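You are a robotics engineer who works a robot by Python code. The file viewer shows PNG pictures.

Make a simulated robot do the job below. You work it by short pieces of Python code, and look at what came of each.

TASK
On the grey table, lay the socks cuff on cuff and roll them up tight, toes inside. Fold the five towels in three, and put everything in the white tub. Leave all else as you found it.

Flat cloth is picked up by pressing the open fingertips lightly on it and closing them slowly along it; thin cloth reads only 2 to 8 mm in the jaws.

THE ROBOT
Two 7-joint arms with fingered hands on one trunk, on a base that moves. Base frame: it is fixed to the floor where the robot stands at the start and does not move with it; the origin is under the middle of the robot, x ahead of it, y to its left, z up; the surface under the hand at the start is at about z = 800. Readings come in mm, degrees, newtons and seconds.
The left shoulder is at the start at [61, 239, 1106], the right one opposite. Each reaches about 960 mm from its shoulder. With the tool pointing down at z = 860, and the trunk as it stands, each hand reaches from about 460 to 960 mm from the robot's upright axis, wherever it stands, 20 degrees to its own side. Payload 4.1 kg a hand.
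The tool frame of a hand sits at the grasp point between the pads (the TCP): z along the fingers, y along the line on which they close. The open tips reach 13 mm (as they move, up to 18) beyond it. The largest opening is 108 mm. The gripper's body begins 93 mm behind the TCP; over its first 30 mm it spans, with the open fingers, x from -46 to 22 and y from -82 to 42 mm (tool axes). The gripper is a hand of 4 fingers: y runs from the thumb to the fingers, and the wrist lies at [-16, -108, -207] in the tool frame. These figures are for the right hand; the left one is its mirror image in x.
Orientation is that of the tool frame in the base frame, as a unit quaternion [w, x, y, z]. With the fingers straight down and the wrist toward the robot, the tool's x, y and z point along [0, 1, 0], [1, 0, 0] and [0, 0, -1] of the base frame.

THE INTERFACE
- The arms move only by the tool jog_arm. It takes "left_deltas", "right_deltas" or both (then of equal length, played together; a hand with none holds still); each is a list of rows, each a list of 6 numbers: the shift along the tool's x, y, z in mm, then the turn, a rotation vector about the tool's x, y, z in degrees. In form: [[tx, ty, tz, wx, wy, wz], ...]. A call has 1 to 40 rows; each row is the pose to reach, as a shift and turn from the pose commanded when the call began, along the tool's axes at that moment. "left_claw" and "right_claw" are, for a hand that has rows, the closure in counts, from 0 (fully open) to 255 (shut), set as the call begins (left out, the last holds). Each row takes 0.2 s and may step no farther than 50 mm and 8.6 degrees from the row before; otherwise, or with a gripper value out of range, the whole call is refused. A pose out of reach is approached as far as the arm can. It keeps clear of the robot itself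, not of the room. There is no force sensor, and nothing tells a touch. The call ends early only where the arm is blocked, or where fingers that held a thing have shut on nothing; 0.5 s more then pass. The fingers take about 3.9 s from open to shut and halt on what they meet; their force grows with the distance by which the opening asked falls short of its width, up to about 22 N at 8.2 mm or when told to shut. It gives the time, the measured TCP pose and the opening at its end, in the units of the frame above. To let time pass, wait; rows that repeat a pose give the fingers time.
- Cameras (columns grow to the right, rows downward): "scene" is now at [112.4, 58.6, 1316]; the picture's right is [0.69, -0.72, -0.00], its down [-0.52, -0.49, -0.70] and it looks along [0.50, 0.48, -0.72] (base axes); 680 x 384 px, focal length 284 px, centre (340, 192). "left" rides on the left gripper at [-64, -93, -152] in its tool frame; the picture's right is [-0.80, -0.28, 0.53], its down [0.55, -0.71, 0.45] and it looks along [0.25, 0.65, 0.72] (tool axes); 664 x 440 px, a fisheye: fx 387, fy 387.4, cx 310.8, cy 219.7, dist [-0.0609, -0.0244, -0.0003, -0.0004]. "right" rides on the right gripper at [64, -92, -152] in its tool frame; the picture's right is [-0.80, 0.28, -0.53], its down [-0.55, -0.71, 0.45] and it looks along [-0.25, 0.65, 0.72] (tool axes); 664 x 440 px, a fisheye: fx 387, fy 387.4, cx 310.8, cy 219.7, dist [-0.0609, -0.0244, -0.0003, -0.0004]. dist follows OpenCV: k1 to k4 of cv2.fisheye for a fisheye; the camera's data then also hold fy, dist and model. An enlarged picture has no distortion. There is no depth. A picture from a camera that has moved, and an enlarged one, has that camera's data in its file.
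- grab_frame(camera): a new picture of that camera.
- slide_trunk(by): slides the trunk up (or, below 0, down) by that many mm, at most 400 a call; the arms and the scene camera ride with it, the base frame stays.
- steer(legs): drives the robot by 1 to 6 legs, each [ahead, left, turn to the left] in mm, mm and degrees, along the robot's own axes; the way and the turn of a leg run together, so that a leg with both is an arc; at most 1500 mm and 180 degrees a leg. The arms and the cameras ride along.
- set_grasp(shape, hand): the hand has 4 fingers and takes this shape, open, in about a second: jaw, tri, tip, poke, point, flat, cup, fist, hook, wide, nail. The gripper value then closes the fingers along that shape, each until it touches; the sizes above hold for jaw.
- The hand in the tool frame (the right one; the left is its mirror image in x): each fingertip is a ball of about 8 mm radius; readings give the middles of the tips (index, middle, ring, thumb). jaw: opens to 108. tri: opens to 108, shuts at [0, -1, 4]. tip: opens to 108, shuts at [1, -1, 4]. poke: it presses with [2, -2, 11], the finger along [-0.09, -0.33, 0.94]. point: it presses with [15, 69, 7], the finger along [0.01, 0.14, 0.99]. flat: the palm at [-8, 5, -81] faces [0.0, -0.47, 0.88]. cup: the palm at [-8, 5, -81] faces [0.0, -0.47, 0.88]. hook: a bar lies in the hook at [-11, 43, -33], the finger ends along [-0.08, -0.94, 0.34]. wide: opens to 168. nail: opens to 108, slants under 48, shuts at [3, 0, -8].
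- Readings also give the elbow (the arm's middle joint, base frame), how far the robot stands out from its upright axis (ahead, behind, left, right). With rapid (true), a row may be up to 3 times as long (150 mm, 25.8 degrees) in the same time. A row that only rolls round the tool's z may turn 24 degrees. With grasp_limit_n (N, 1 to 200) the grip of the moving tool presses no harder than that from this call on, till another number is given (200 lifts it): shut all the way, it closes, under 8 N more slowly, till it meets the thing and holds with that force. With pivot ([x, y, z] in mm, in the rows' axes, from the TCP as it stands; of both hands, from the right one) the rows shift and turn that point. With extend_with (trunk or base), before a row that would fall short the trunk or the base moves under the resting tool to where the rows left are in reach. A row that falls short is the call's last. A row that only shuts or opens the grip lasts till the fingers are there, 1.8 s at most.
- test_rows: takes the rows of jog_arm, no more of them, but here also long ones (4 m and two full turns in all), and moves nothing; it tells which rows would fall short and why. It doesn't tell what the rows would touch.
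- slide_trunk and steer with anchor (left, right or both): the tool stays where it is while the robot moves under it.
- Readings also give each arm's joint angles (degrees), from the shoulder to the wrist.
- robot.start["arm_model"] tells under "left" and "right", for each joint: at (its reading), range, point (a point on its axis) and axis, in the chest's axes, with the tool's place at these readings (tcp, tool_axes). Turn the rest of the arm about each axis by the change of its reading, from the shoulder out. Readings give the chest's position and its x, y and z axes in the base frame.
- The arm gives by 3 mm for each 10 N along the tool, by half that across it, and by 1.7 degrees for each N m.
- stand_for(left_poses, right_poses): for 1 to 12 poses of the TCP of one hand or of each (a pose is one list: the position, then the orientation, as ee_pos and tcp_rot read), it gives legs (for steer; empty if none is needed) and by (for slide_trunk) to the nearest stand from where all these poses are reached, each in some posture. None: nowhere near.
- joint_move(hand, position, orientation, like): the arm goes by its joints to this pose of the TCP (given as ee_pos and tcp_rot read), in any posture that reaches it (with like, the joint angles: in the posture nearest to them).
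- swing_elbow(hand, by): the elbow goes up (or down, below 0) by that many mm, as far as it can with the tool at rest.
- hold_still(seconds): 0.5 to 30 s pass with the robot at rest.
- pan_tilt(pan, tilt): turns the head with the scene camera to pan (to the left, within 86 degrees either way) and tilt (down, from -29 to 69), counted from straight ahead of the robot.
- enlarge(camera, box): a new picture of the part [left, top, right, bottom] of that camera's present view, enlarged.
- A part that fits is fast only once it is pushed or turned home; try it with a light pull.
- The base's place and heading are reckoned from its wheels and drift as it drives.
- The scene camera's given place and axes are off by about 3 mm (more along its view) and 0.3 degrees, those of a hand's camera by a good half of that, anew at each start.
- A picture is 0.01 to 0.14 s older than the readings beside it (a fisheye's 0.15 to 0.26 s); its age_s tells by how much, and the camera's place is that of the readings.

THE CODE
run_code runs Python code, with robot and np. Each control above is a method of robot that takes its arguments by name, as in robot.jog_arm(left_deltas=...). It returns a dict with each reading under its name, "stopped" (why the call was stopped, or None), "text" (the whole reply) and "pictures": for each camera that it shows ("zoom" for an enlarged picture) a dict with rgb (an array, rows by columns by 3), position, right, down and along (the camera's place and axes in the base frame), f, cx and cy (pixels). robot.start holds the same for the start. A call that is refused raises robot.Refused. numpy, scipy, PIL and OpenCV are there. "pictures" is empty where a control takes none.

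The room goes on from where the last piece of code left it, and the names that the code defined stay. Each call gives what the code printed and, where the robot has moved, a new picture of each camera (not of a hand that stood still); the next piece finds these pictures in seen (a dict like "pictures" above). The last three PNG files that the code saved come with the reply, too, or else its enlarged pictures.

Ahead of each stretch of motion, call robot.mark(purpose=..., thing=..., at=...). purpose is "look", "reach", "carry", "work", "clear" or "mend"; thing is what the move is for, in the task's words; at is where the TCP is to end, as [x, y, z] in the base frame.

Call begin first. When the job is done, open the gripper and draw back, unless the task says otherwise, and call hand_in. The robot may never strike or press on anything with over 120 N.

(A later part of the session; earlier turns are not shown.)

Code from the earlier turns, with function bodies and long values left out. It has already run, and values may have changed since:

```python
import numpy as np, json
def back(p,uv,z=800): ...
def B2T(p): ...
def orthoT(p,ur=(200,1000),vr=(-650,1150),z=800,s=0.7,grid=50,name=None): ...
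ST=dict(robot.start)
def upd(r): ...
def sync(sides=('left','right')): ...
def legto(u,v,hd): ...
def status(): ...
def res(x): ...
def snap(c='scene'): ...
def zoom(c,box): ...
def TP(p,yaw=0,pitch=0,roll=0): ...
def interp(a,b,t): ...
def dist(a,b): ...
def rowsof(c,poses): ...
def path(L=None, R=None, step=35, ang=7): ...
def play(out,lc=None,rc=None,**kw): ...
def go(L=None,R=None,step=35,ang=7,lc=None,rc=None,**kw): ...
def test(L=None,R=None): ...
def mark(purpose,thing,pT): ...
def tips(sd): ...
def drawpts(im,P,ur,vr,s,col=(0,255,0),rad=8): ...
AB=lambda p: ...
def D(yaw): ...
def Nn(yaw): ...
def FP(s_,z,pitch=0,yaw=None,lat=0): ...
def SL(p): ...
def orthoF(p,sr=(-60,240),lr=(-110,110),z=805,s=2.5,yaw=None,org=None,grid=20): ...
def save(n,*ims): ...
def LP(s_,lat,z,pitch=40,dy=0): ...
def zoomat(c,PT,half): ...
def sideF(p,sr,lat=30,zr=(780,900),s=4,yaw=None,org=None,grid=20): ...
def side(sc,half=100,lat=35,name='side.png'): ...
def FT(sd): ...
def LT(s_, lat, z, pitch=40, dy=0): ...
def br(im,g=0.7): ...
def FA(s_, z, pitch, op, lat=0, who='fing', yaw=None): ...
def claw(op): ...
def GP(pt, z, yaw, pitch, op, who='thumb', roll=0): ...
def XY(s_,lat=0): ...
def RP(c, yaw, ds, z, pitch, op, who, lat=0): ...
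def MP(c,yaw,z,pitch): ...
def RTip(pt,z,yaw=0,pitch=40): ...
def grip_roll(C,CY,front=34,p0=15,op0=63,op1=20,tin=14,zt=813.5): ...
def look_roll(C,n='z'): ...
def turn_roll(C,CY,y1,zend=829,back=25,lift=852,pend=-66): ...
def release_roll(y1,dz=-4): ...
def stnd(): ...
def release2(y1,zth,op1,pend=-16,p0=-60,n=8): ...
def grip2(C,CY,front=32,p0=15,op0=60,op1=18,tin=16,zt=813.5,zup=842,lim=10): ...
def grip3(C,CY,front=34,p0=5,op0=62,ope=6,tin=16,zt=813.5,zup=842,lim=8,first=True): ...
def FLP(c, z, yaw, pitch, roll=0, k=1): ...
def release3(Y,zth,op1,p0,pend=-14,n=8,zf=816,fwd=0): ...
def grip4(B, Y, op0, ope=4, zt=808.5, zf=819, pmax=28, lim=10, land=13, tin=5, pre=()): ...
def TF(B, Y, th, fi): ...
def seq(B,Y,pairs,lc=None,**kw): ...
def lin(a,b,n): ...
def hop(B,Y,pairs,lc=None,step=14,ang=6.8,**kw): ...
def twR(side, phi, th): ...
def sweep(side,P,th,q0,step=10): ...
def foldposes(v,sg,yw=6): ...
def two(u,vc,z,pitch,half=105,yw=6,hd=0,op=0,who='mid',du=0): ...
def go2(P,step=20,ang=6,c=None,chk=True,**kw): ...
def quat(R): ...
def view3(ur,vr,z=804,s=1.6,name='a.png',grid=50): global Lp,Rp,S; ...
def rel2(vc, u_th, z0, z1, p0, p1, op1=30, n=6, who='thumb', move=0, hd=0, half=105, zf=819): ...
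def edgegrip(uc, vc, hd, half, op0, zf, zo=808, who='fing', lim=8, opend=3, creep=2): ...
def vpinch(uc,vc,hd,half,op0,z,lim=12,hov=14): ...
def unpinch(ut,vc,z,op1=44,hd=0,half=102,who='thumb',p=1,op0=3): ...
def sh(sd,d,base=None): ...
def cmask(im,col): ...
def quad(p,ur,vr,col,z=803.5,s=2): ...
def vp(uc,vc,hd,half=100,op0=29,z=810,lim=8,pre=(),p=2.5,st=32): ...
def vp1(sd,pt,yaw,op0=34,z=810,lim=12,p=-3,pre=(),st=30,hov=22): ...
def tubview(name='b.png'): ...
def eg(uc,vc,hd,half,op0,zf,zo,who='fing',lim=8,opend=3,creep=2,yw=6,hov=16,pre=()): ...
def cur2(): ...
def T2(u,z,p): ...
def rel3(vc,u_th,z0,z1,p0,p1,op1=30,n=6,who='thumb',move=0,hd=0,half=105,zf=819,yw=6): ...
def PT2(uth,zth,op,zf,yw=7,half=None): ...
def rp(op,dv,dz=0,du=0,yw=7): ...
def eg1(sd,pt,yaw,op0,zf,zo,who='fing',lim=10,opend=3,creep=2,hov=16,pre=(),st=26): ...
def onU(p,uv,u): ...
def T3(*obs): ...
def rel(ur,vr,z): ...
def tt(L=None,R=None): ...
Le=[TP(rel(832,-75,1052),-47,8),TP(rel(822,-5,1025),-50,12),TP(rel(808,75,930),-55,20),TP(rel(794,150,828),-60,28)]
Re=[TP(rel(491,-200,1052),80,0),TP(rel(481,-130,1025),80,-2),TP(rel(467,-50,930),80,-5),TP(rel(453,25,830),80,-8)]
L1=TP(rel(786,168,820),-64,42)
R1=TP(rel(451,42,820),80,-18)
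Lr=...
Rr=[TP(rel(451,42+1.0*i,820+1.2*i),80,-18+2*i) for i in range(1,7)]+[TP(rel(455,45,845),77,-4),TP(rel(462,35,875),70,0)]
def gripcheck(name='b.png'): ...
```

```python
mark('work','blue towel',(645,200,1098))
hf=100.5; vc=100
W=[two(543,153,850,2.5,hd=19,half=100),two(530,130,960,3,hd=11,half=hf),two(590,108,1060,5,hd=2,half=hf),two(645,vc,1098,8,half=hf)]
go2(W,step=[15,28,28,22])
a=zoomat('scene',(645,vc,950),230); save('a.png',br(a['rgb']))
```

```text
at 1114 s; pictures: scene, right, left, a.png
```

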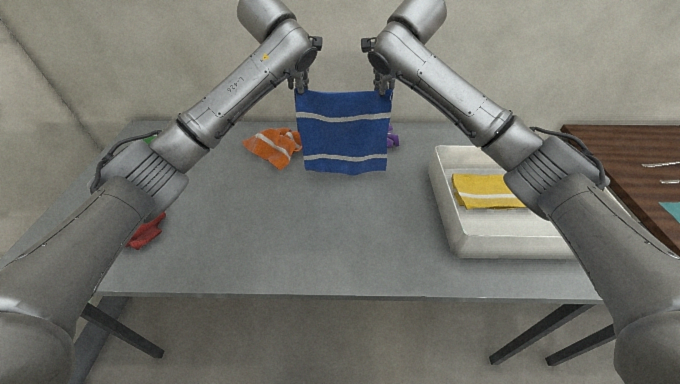

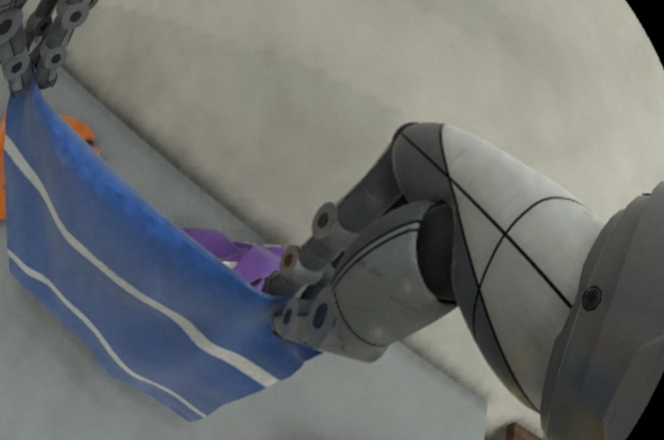

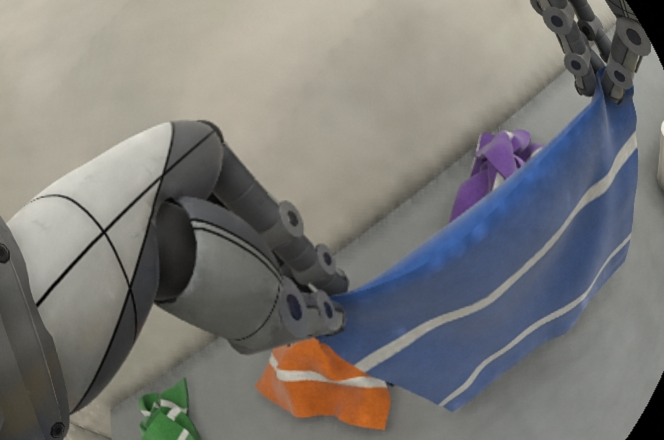

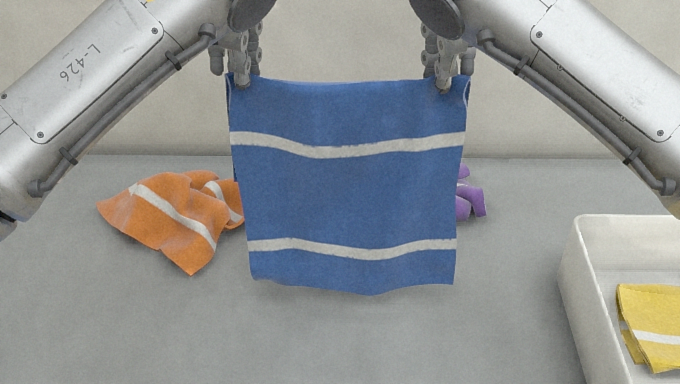

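```python
status()
```

```text
t 1113.6 stand [-179.4  100.    -0.3] chest z 1231.0 out [870.0, 290.0, 390.0, 410.0]
left [ 644.3  199.1 1101.1] yaw -6 pitch 8 open 0.0 cmd-err [-0.1 -1.4 -0.9] q [ 66.  26. -36.  82.  31. -84.  42.] elb [ 269.  412. 1130.]
right [ 641.8   -1.7 1100.7] yaw 6 pitch 8 open 0.0 cmd-err [-2.6 -1.1 -1.3] q [ 67.  28. -39.  84.  34. -83.  45.] elb [ 269. -226. 1138.]
at 1114 s; pictures: none, as the robot has not moved
```

```python
mark('work','blue towel',(340,200,828))
W=[two(622,vc,1082,9,half=hf),two(545,vc,1053,12,half=hf),two(487,vc,998,17,half=hf),two(426,vc,929,24,half=hf),two(368,vc,861,31,half=hf),two(340,vc,826,35,half=hf)]
if go2(W,step=[14,20,24,24,22,14]):
    mark('clear','blue towel',(400,200,880))
    rel3(vc,346,829,817,35,6,op1=36,n=7,who='fing',move=-6,half=hf,zf=812)
    go2([two(322,vc,850,4,half=hf),two(400,vc,880,2.5,half=hf)],step=[16,30])
    view3((280,640),(-70,270),z=806,s=1.5); status()
```

```text
t 1124.2 stand [-179.4  100.    -0.3] chest z 1231.2 out [650.0, 290.0, 460.0, 480.0]
left [400.1 199.6 883.2] yaw -6 pitch 3 open 35.5 cmd-err [ 0.3 -0.9 -0.8] q [ 30.  28. -46. 121.  10. -92.  55.] elb [107. 480. 943.]
right [396.6  -1.1 882.1] yaw 6 pitch 2 open 34.6 cmd-err [-3.3 -0.5 -1.9] q [ 31.  31. -50. 122.  12. -92.  60.] elb [ 116. -297.  958.]
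at 1124 s; pictures: scene, right, left, a.png
```

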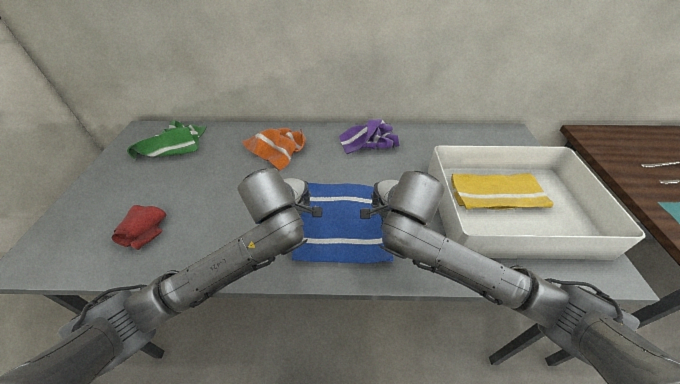

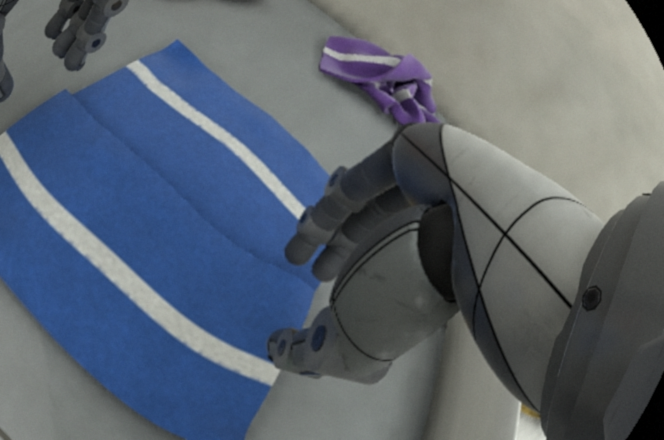

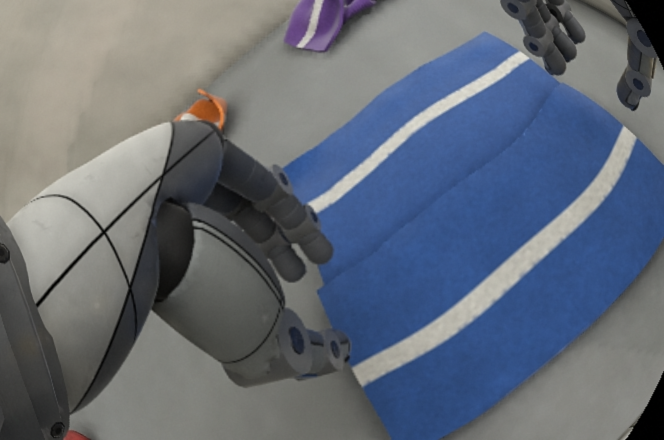

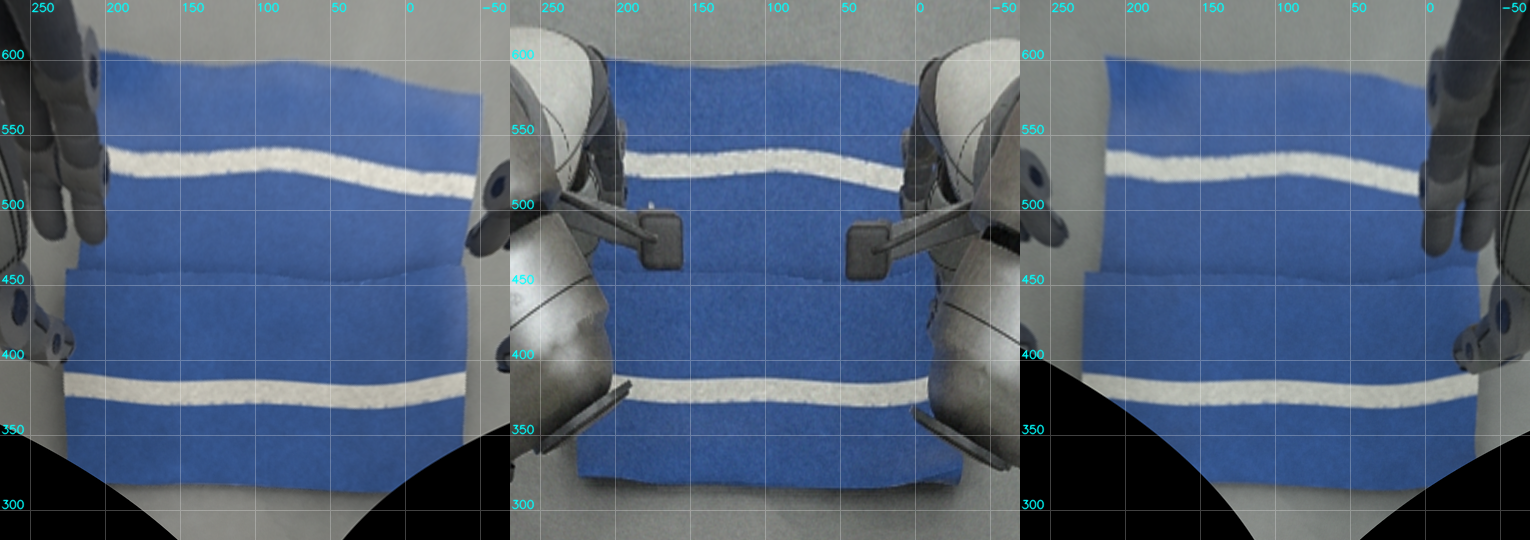

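```python
mark('work','blue towel',(464,188,812))
vp(460,90,-2.3,half=98,op0=36,z=809.8,lim=12,p=-2.5)
gripcheck(); view3((280,640),(-70,270),z=806,s=1.3)
```

```text
down 36.1 38.5 [812.1 812.2 814.3] [810.7 810.6 814.6]
shut 0.0 10.0 [813.  812.4 814.7] [811.9 811.5 814.1]
left thumb-index 18.2 thumb-middle 21.0
right thumb-index 20.0 thumb-middle 24.4
at 1130 s; pictures: scene, right, left, b.png, a.png
```

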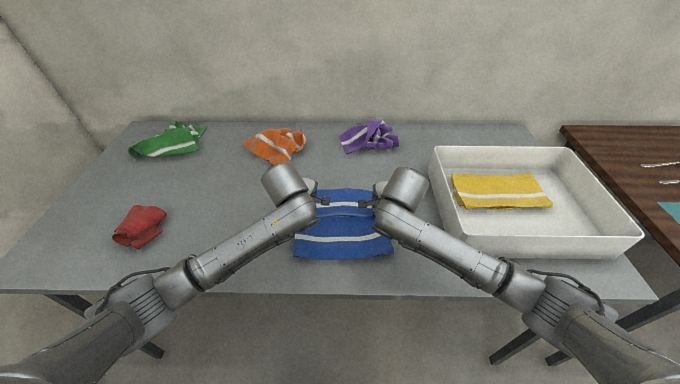

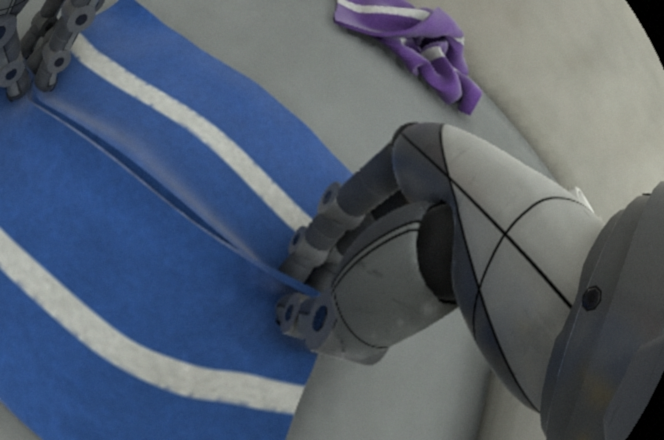

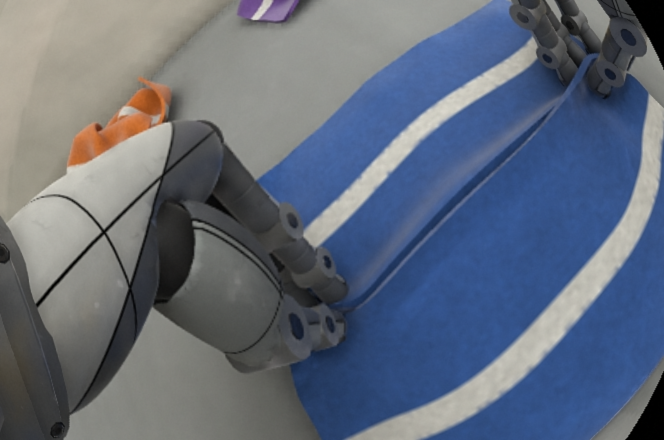

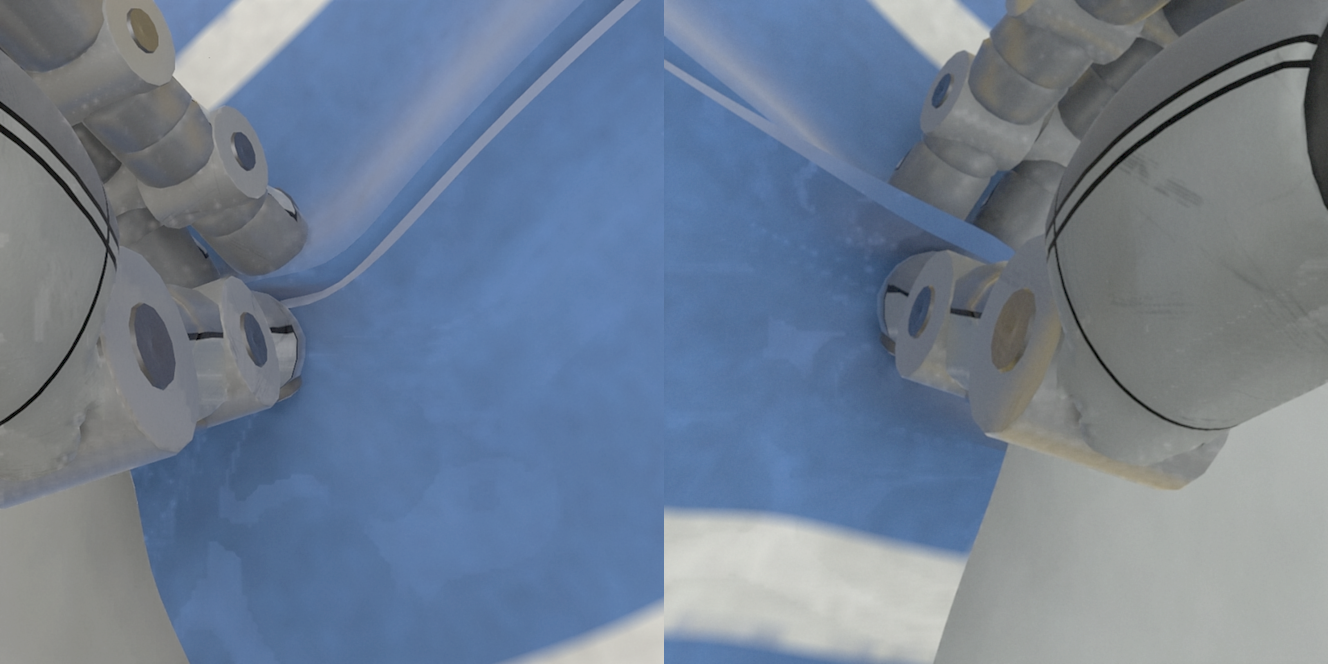

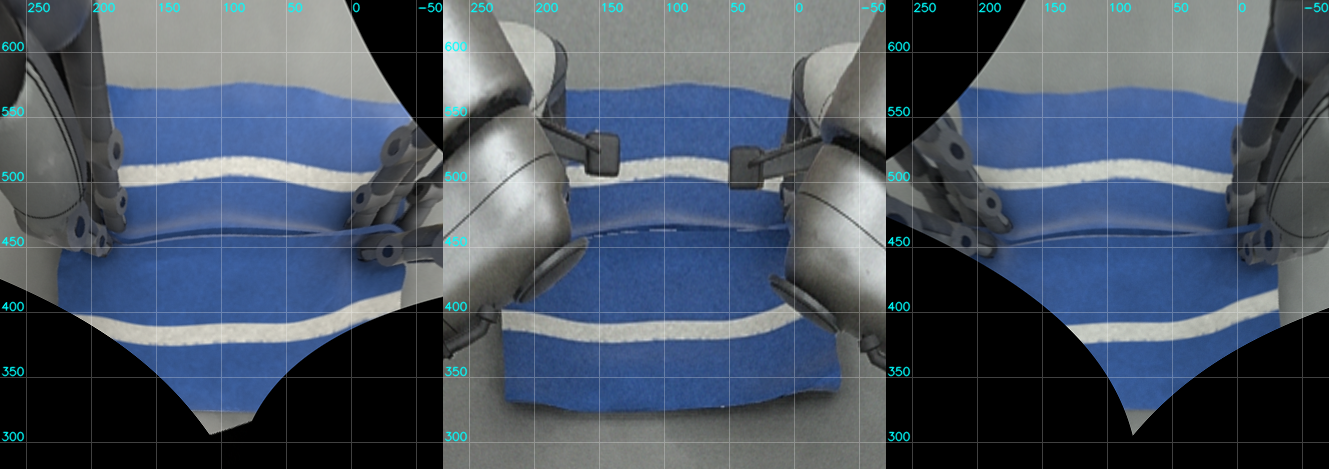

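```python
hf=98; vc=90
go2([two(460,vc,830,-2,hd=-2,half=hf),two(458,vc,885,-1,hd=-1,half=hf+.3)],step=[8,18])
gripcheck()
```

```text
left thumb-index 19.8 thumb-middle 19.7
right thumb-index 19.1 thumb-middle 21.0
at 1132 s; pictures: scene, right, left, b.png
```

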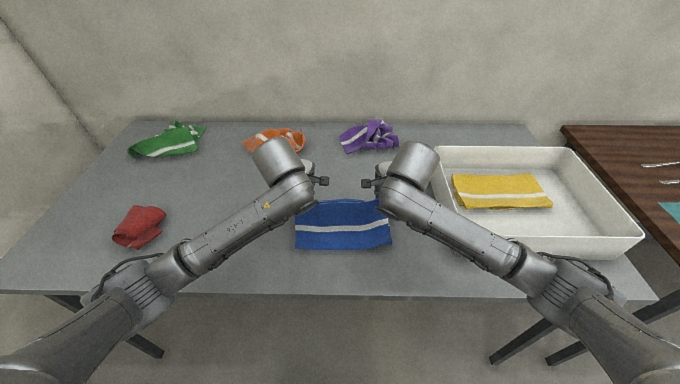

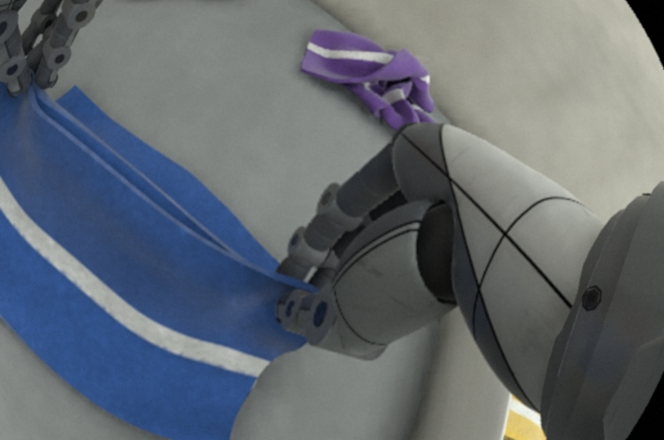

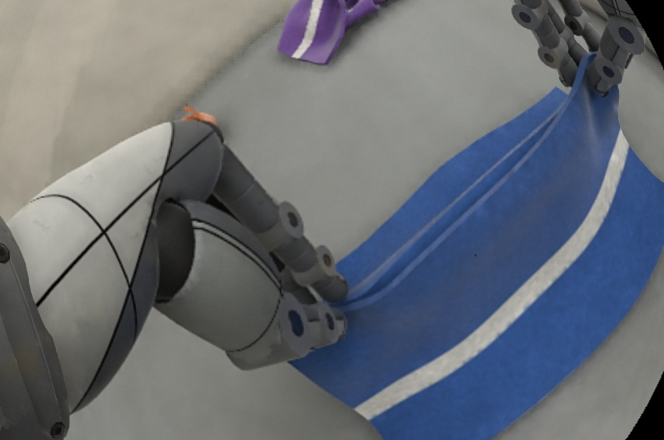

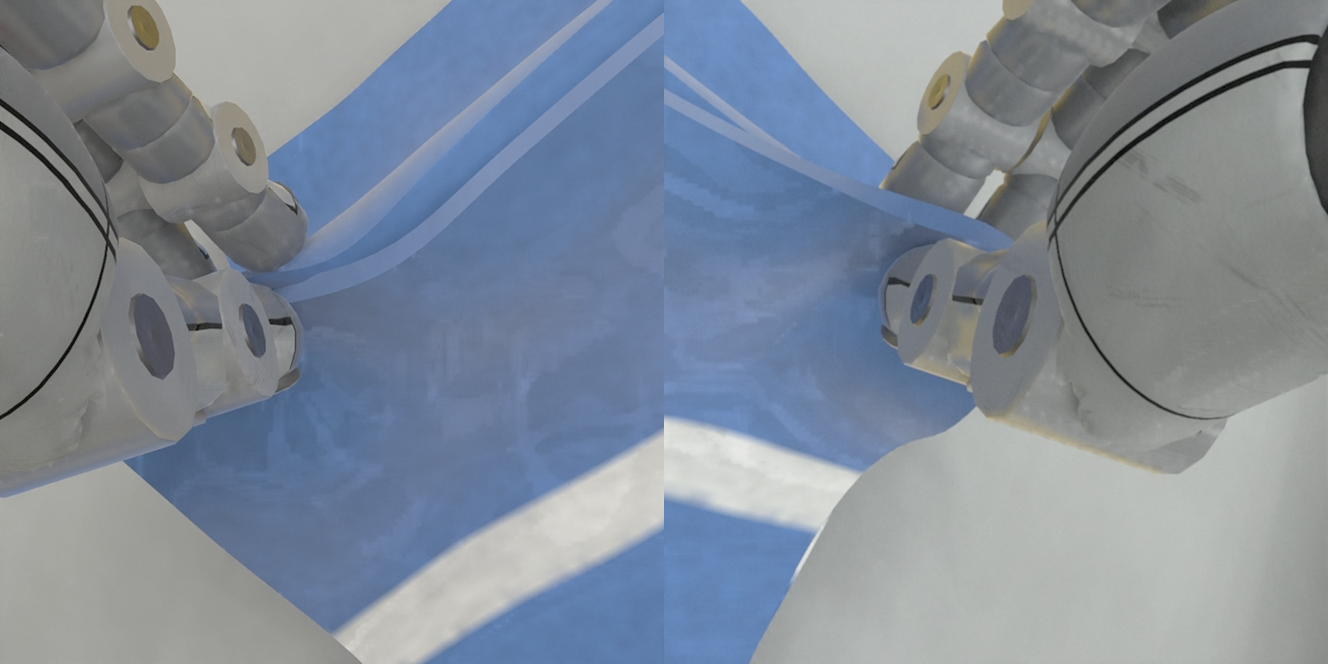

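```python
mark('carry','blue towel',(410,-275,1065))
hf=98.4
if go2([two(445,95,960,-2,half=hf),two(415,100,1065,-4,half=hf)],step=[22,26]):
    upd(robot.steer(legs=[legto(-185,-374,0)])); sync(); status()
    p=tubview(); Lp=snap('left'); Rp=snap('right'); save('c.png',br(p['rgb']))
```

```text
t 1138.2 stand [-179.2 -359.4   -0.2] chest z 1231.4 out [650.0, 290.0, 470.0, 490.0]
left [ 416.  -262.8 1067.8] yaw -6 pitch -4 open 0.0 cmd-err [0. 0. 0.] q [  55.   35.  -40.  126.   44. -111.   66.] elb [ 226.   27. 1088.]
right [ 413.1 -459.8 1066.7] yaw 6 pitch -4 open 2.5 cmd-err [0. 0. 0.] q [  58.   40.  -43.  127.   47. -108.   70.] elb [ 228. -769. 1111.]
at 1138 s; pictures: scene, right, left, b.png, c.png
```

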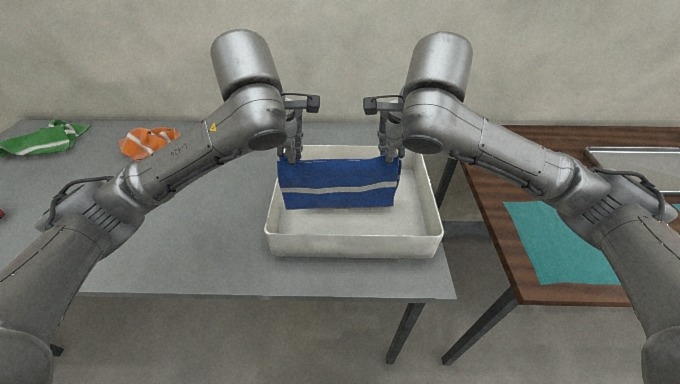

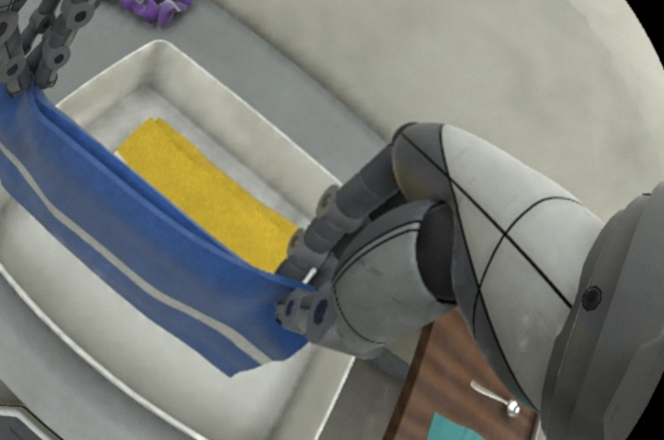

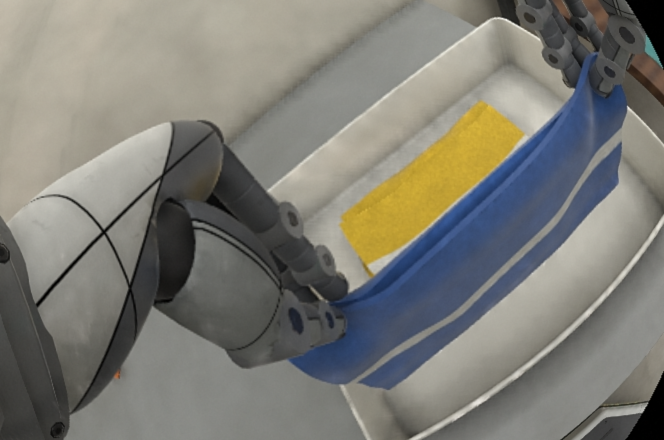

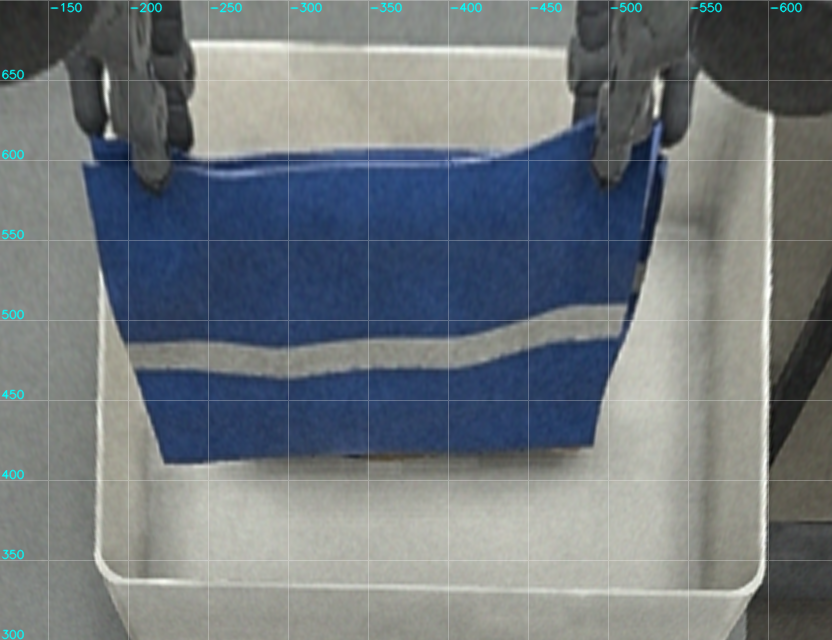

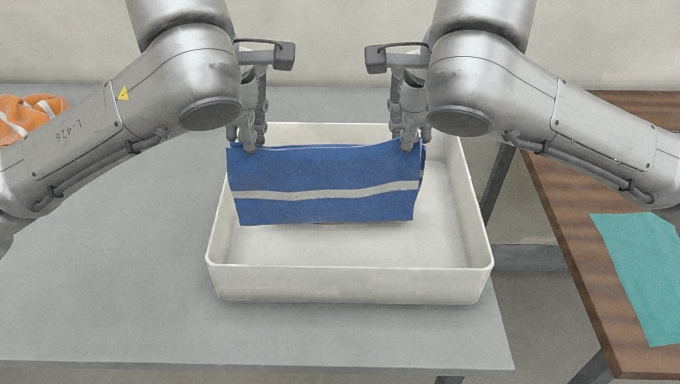

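```python
print(T3((p,(238,226)),(Lp,(390,389))),T3((p,(412,220)),(Rp,(231,376))),T3((p,(412,220)),(Lp,(617,183))))
print(cur2())
```

```text
(array([ 385. , -228.9,  927.8]), array([1.7, 1.7])) (array([ 389.4, -482.1,  936.7]), array([0.8, 0.8])) (array([ 386.5, -481.6,  941.5]), array([1.8, 1.8]))
(array([ 414.3, -361.3, 1063.3]), np.float64(98.49597188153733), np.float64(-0.8390827966982163))
at 1138 s; pictures: none, as the robot has not moved
```

```python
mark('carry','blue towel',(463,-283,832))
vc=-381; hd=-1
go2([two(392,-374,1015,-16,half=hf,hd=hd),two(362,vc,975,-26,half=hf,hd=hd),two(340,vc,950,-30,half=hf,hd=hd)],step=[20,16,14],ang=5)
status()
p=zoomat('scene',(380,vc,870),200); Lp=snap('left'); Rp=snap('right'); save('a.png',br(p['rgb'])); save('b.png',br(Lp['rgb']),br(Rp['rgb']))
```

```text
t 1141.0 stand [-179.2 -359.4   -0.1] chest z 1231.4 out [610.0, 290.0, 480.0, 520.0]
left [ 343.6 -283.5  953.2] yaw -7 pitch -30 open 0.0 cmd-err [-0.1 -0.6 -0.3] q [ 62.  42. -61. 121.  69. -98.  78.] elb [ 233.   51. 1136.]
right [ 340.5 -479.   953.4] yaw 5 pitch -30 open 2.5 cmd-err [ 0.2  0.2 -0.1] q [ 58.  47. -57. 124.  69. -99.  77.] elb [ 213. -805. 1132.]
at 1141 s; pictures: scene, right, left, a.png, b.png
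```

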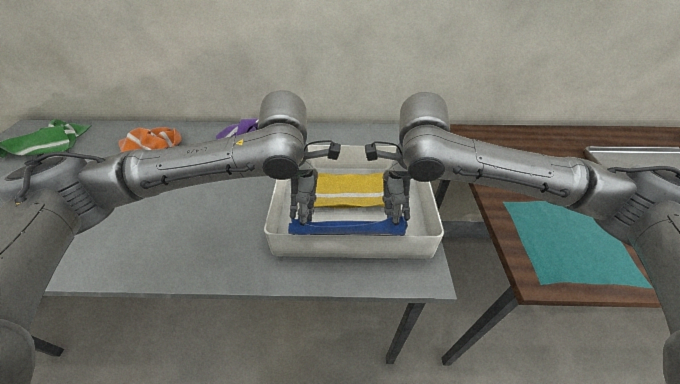

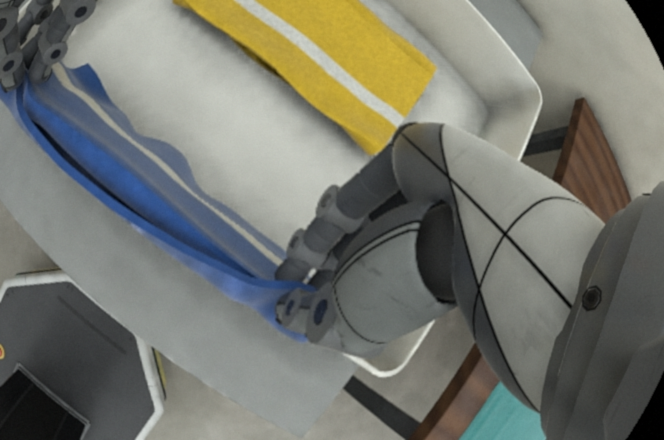

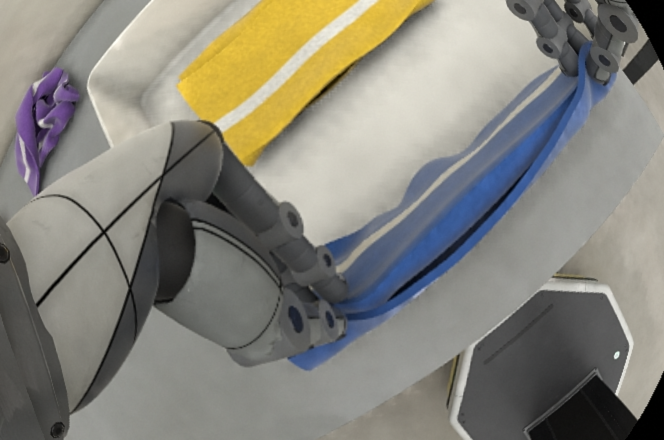

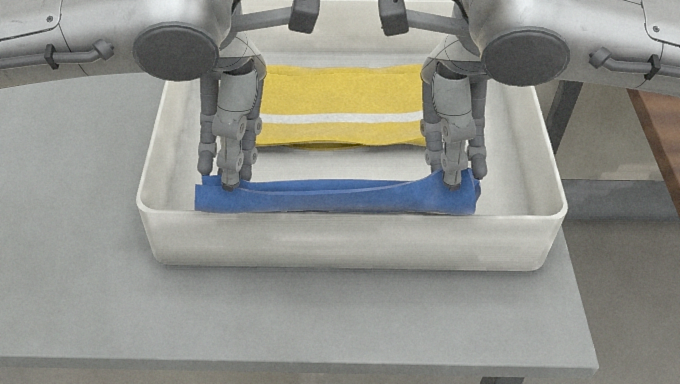

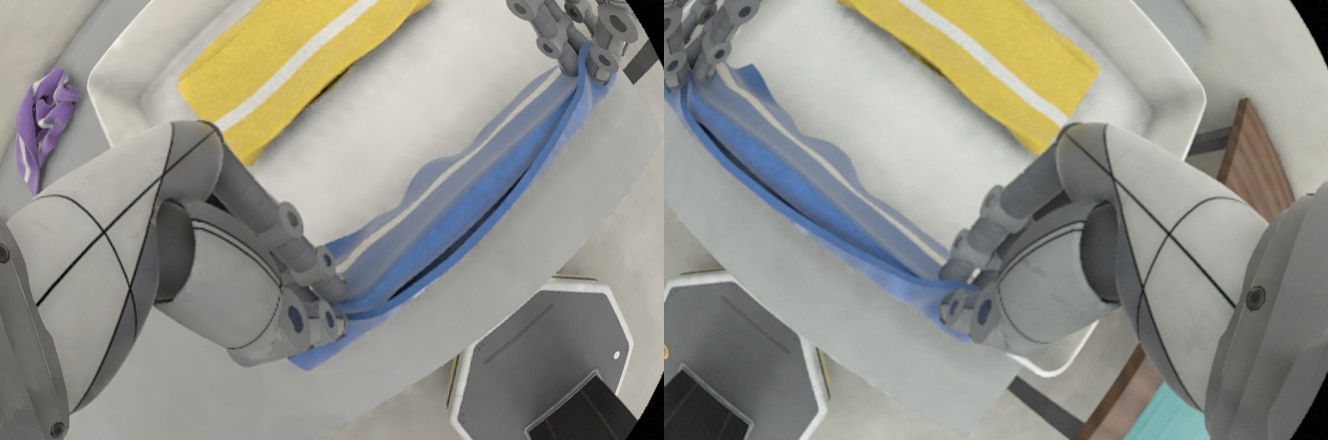

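```python
print(T3((Lp,(425,165)),(Rp,(160,143))))
for z in (815,825):
    print(z,[B2T(back(Lp,uv,z)).round()[:2] for uv in [(330,243),(400,205),(425,165),(462,152),(510,98)]],[B2T(back(Rp,uv,z)).round()[:2] for uv in [(90,65),(135,133),(175,150),(205,193)]])
```

```text
(array([ 364.7, -368.5,  899.9]), array([2., 2.]))
815 [array([ 383., -273.]), array([ 369., -339.]), array([ 380., -377.]), array([ 367., -408.]), array([ 373., -476.])] [array([ 386., -246.]), array([ 367., -328.]), array([ 378., -366.]), array([ 367., -408.])]
825 [array([ 381., -275.]), array([ 368., -339.]), array([ 378., -376.]), array([ 366., -406.]), array([ 372., -472.])] [array([ 384., -251.]), array([ 366., -331.]), array([ 377., -367.]), array([ 366., -408.])]
at 1141 s; pictures: none, as the robot has not moved
```

```python
go2([two(346,vc,934,-33,half=hf,hd=hd),two(405,vc,922,-33,half=hf,hd=hd)],step=[8,12],ang=5)
p=zoomat('scene',(380,vc,870),200); Lp=snap('left'); Rp=snap('right'); save('a.png',br(p['rgb'])); save('b.png',br(Lp['rgb']),br(Rp['rgb']))
```

```text
at 1144 s; pictures: scene, right, left, a.png, b.png
```

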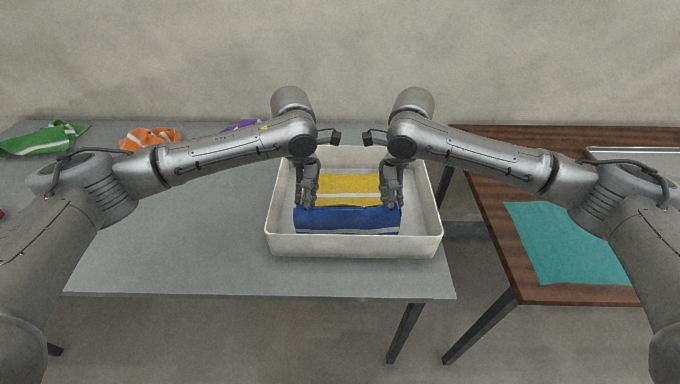

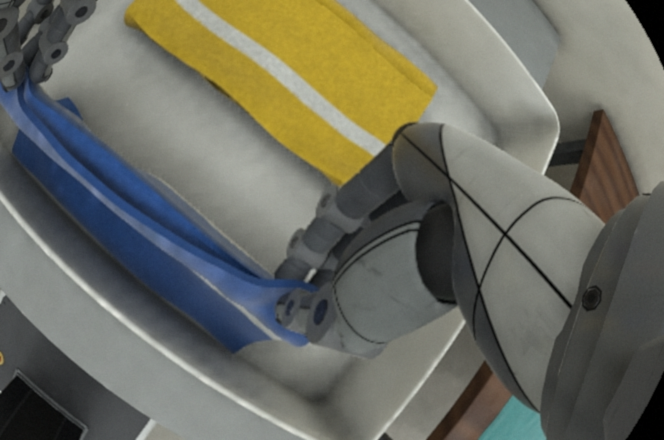

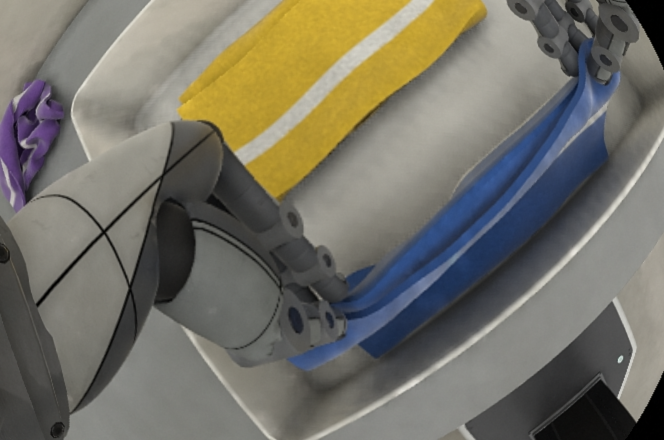

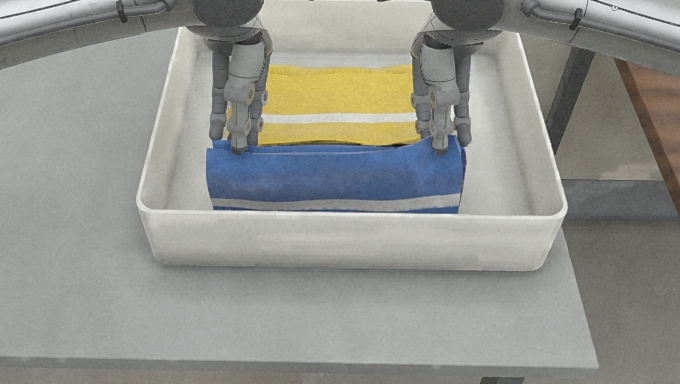

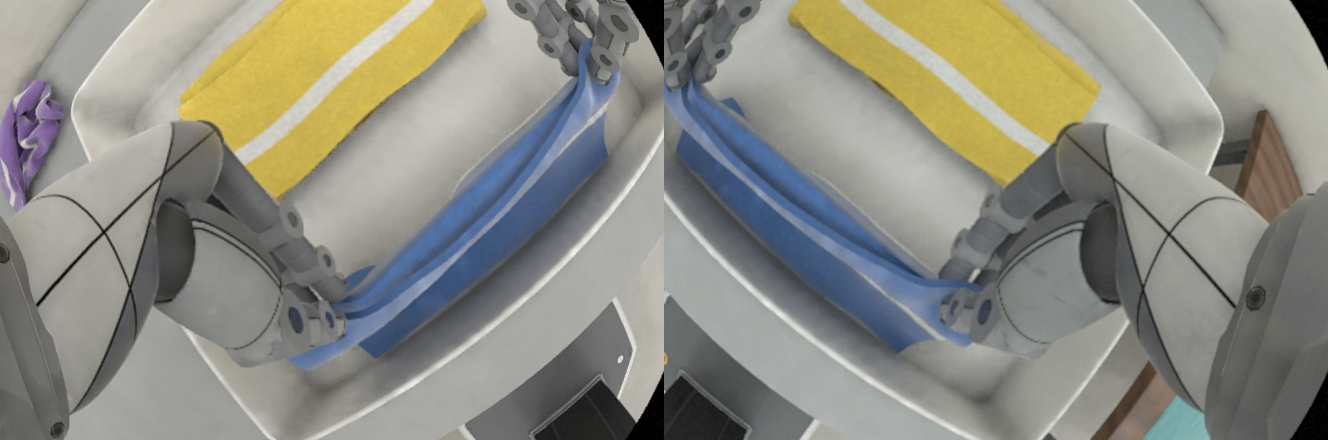

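```python
a=zoom('left',[320,220,440,370]); b=zoom('right',[0,60,130,190]); save('a.png',br(a['rgb'],0.55),br(b['rgb'],0.55))
print(T3((Lp,(374,265)),(Rp,(69,98))),T3((Lp,(377,358)),(Rp,(14,152))))
print(B2T(back(Lp,(374,265),808)),B2T(back(Rp,(69,98),808)))
```

```text
(array([ 405.6, -309.5,  896.5]), array([1.8, 1.8])) (array([ 340.5, -245.4,  802.8]), array([0.3, 0.3]))
[ 402.9 -293.1  808. ] [ 408.4 -264.   808. ]
at 1144 s; pictures: a.png
```

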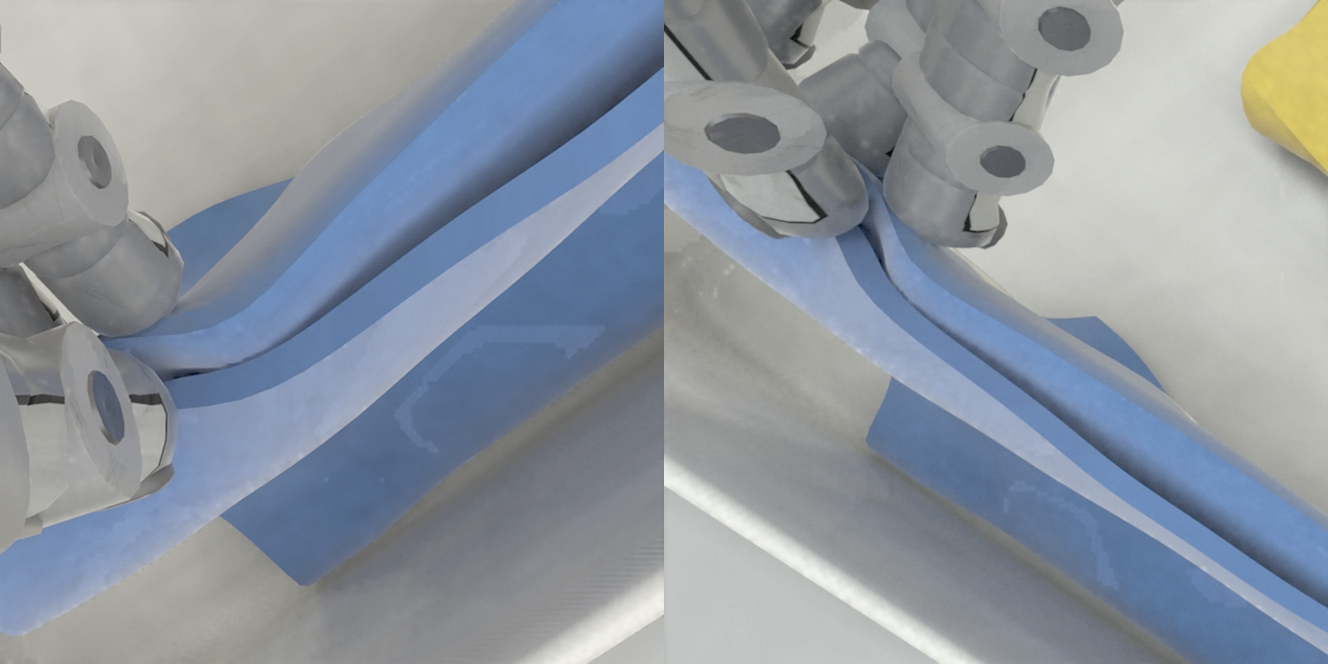

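```python
go2([two(422,vc,929,-33,half=hf,hd=hd),two(445,vc,922,-33,half=hf,hd=hd)],step=[8,10],ang=5)
Lp=snap('left'); Rp=snap('right'); save('b.png',br(Lp['rgb']),br(Rp['rgb']))
```

```text
at 1146 s; pictures: scene, right, left, b.png
```

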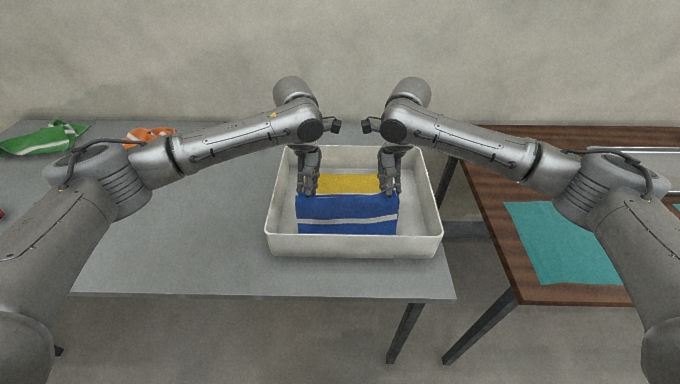

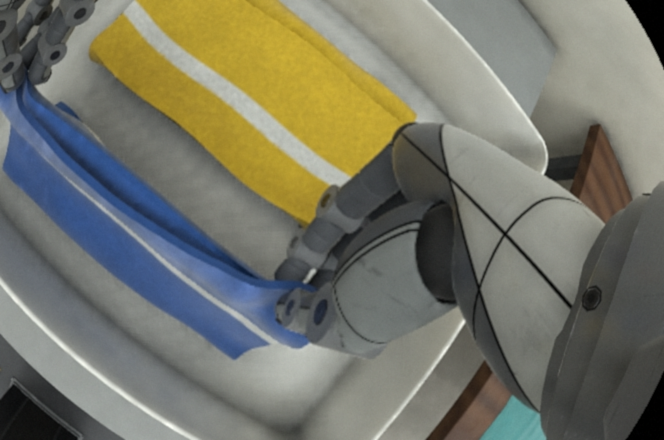

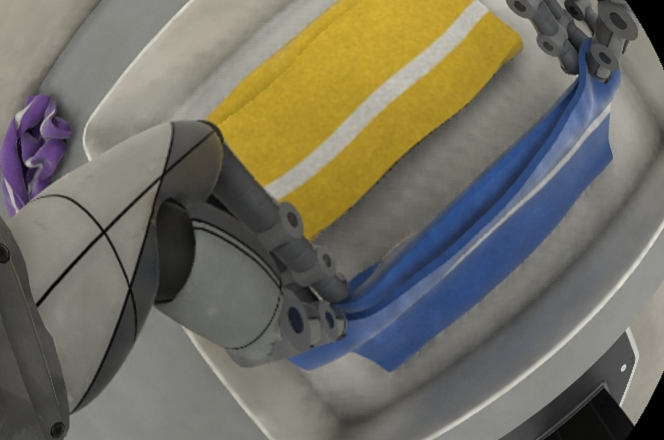

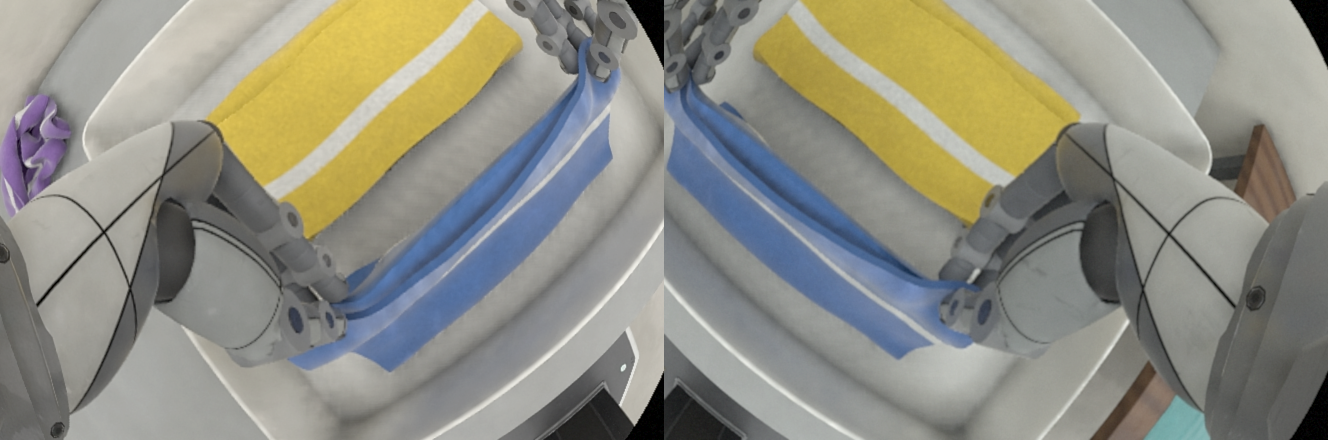

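```python
mark('carry','blue towel',(520,-283,845))
go2([two(470,vc,975,-20,half=hf,hd=hd),two(560,vc,990,8,half=hf,hd=hd),two(650,vc,972,33,half=hf,hd=hd)],step=[20,22,20],ang=6)
p=zoomat('scene',(620,vc,870),200); Lp=snap('left'); Rp=snap('right'); save('a.png',br(p['rgb'])); save('b.png',br(Lp['rgb']),br(Rp['rgb']))
im=orthoT(p,(440,700),(-560,-190),z=818,s=1.6); save('c.png',im)
```

```text
at 1150 s; pictures: scene, right, left, a.png, b.png, c.png
```

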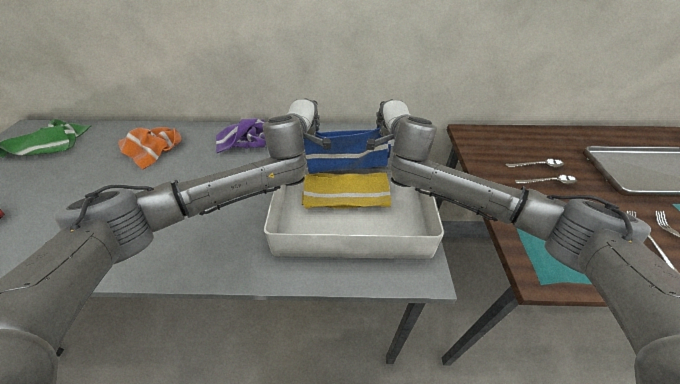

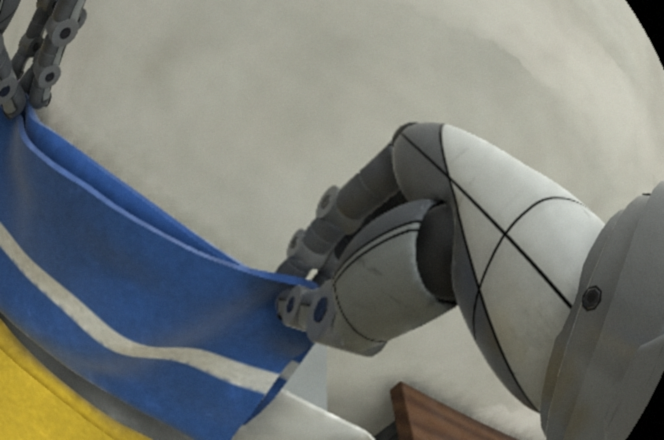

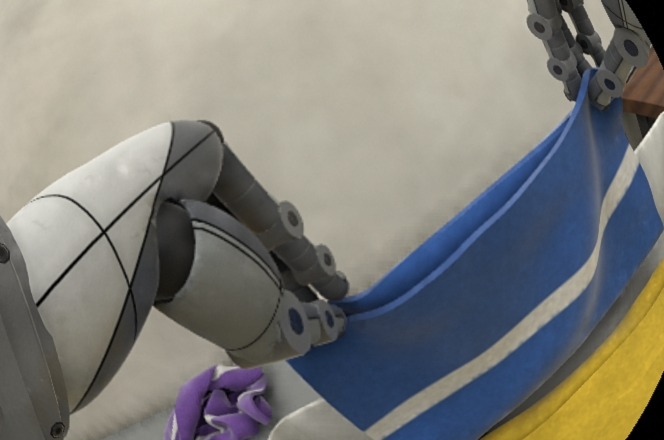

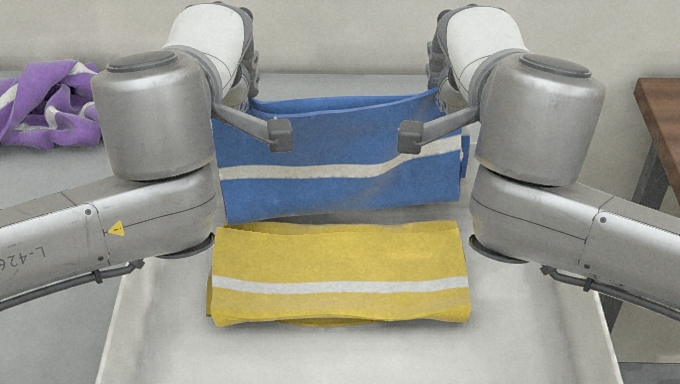

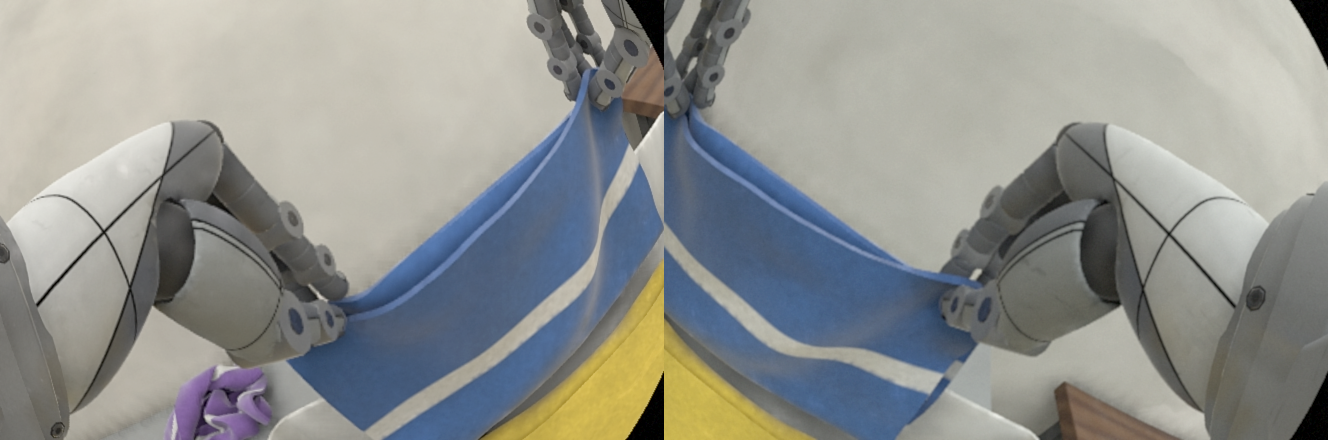

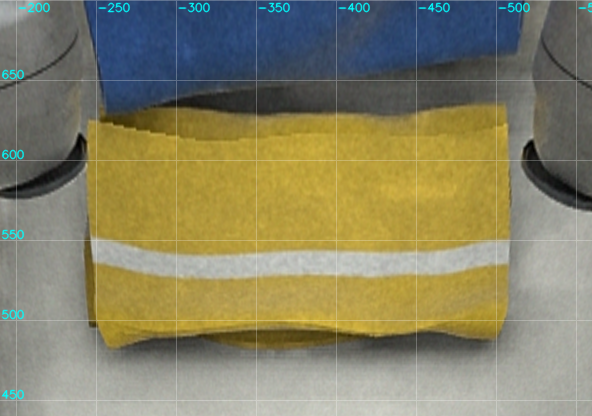

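```python
def lr(uL,zL,uR,zR,p,vc_=None,half=None,yw=6):
    v_=vc if vc_ is None else vc_; h=half or hf; hd_=-np.degrees(np.arctan2(uL-uR,2*h))
    return (GP((uL,v_+h),zL,hd_-yw,p,0,'mid'),GP((uR,v_-h),zR,hd_+yw,p,0,'mid'))
vc=-380
W=[lr(662,958,655,946,35),lr(652,952,646,939,35),lr(606,940,606,927,34),lr(552,900,560,892,32),lr(508,848,520,847,27)]
go2(W,step=[10,8,14,16,14],ang=5)
print(tips('left'),tips('right'))
view3((440,690),(-560,-190),z=828,s=1.4)
```

```text
[[ 509.6 -290.5  848. ]
 [ 510.1 -272.3  847.1]
 [ 508.3 -253.4  851.3]
 [ 495.8 -281.   842.1]] [[ 525.4 -470.3  850.8]
 [ 528.7 -487.1  850.2]
 [ 523.9 -506.2  853.2]
 [ 512.5 -477.7  846.6]]
at 1154 s; pictures: scene, right, left, a.png
```

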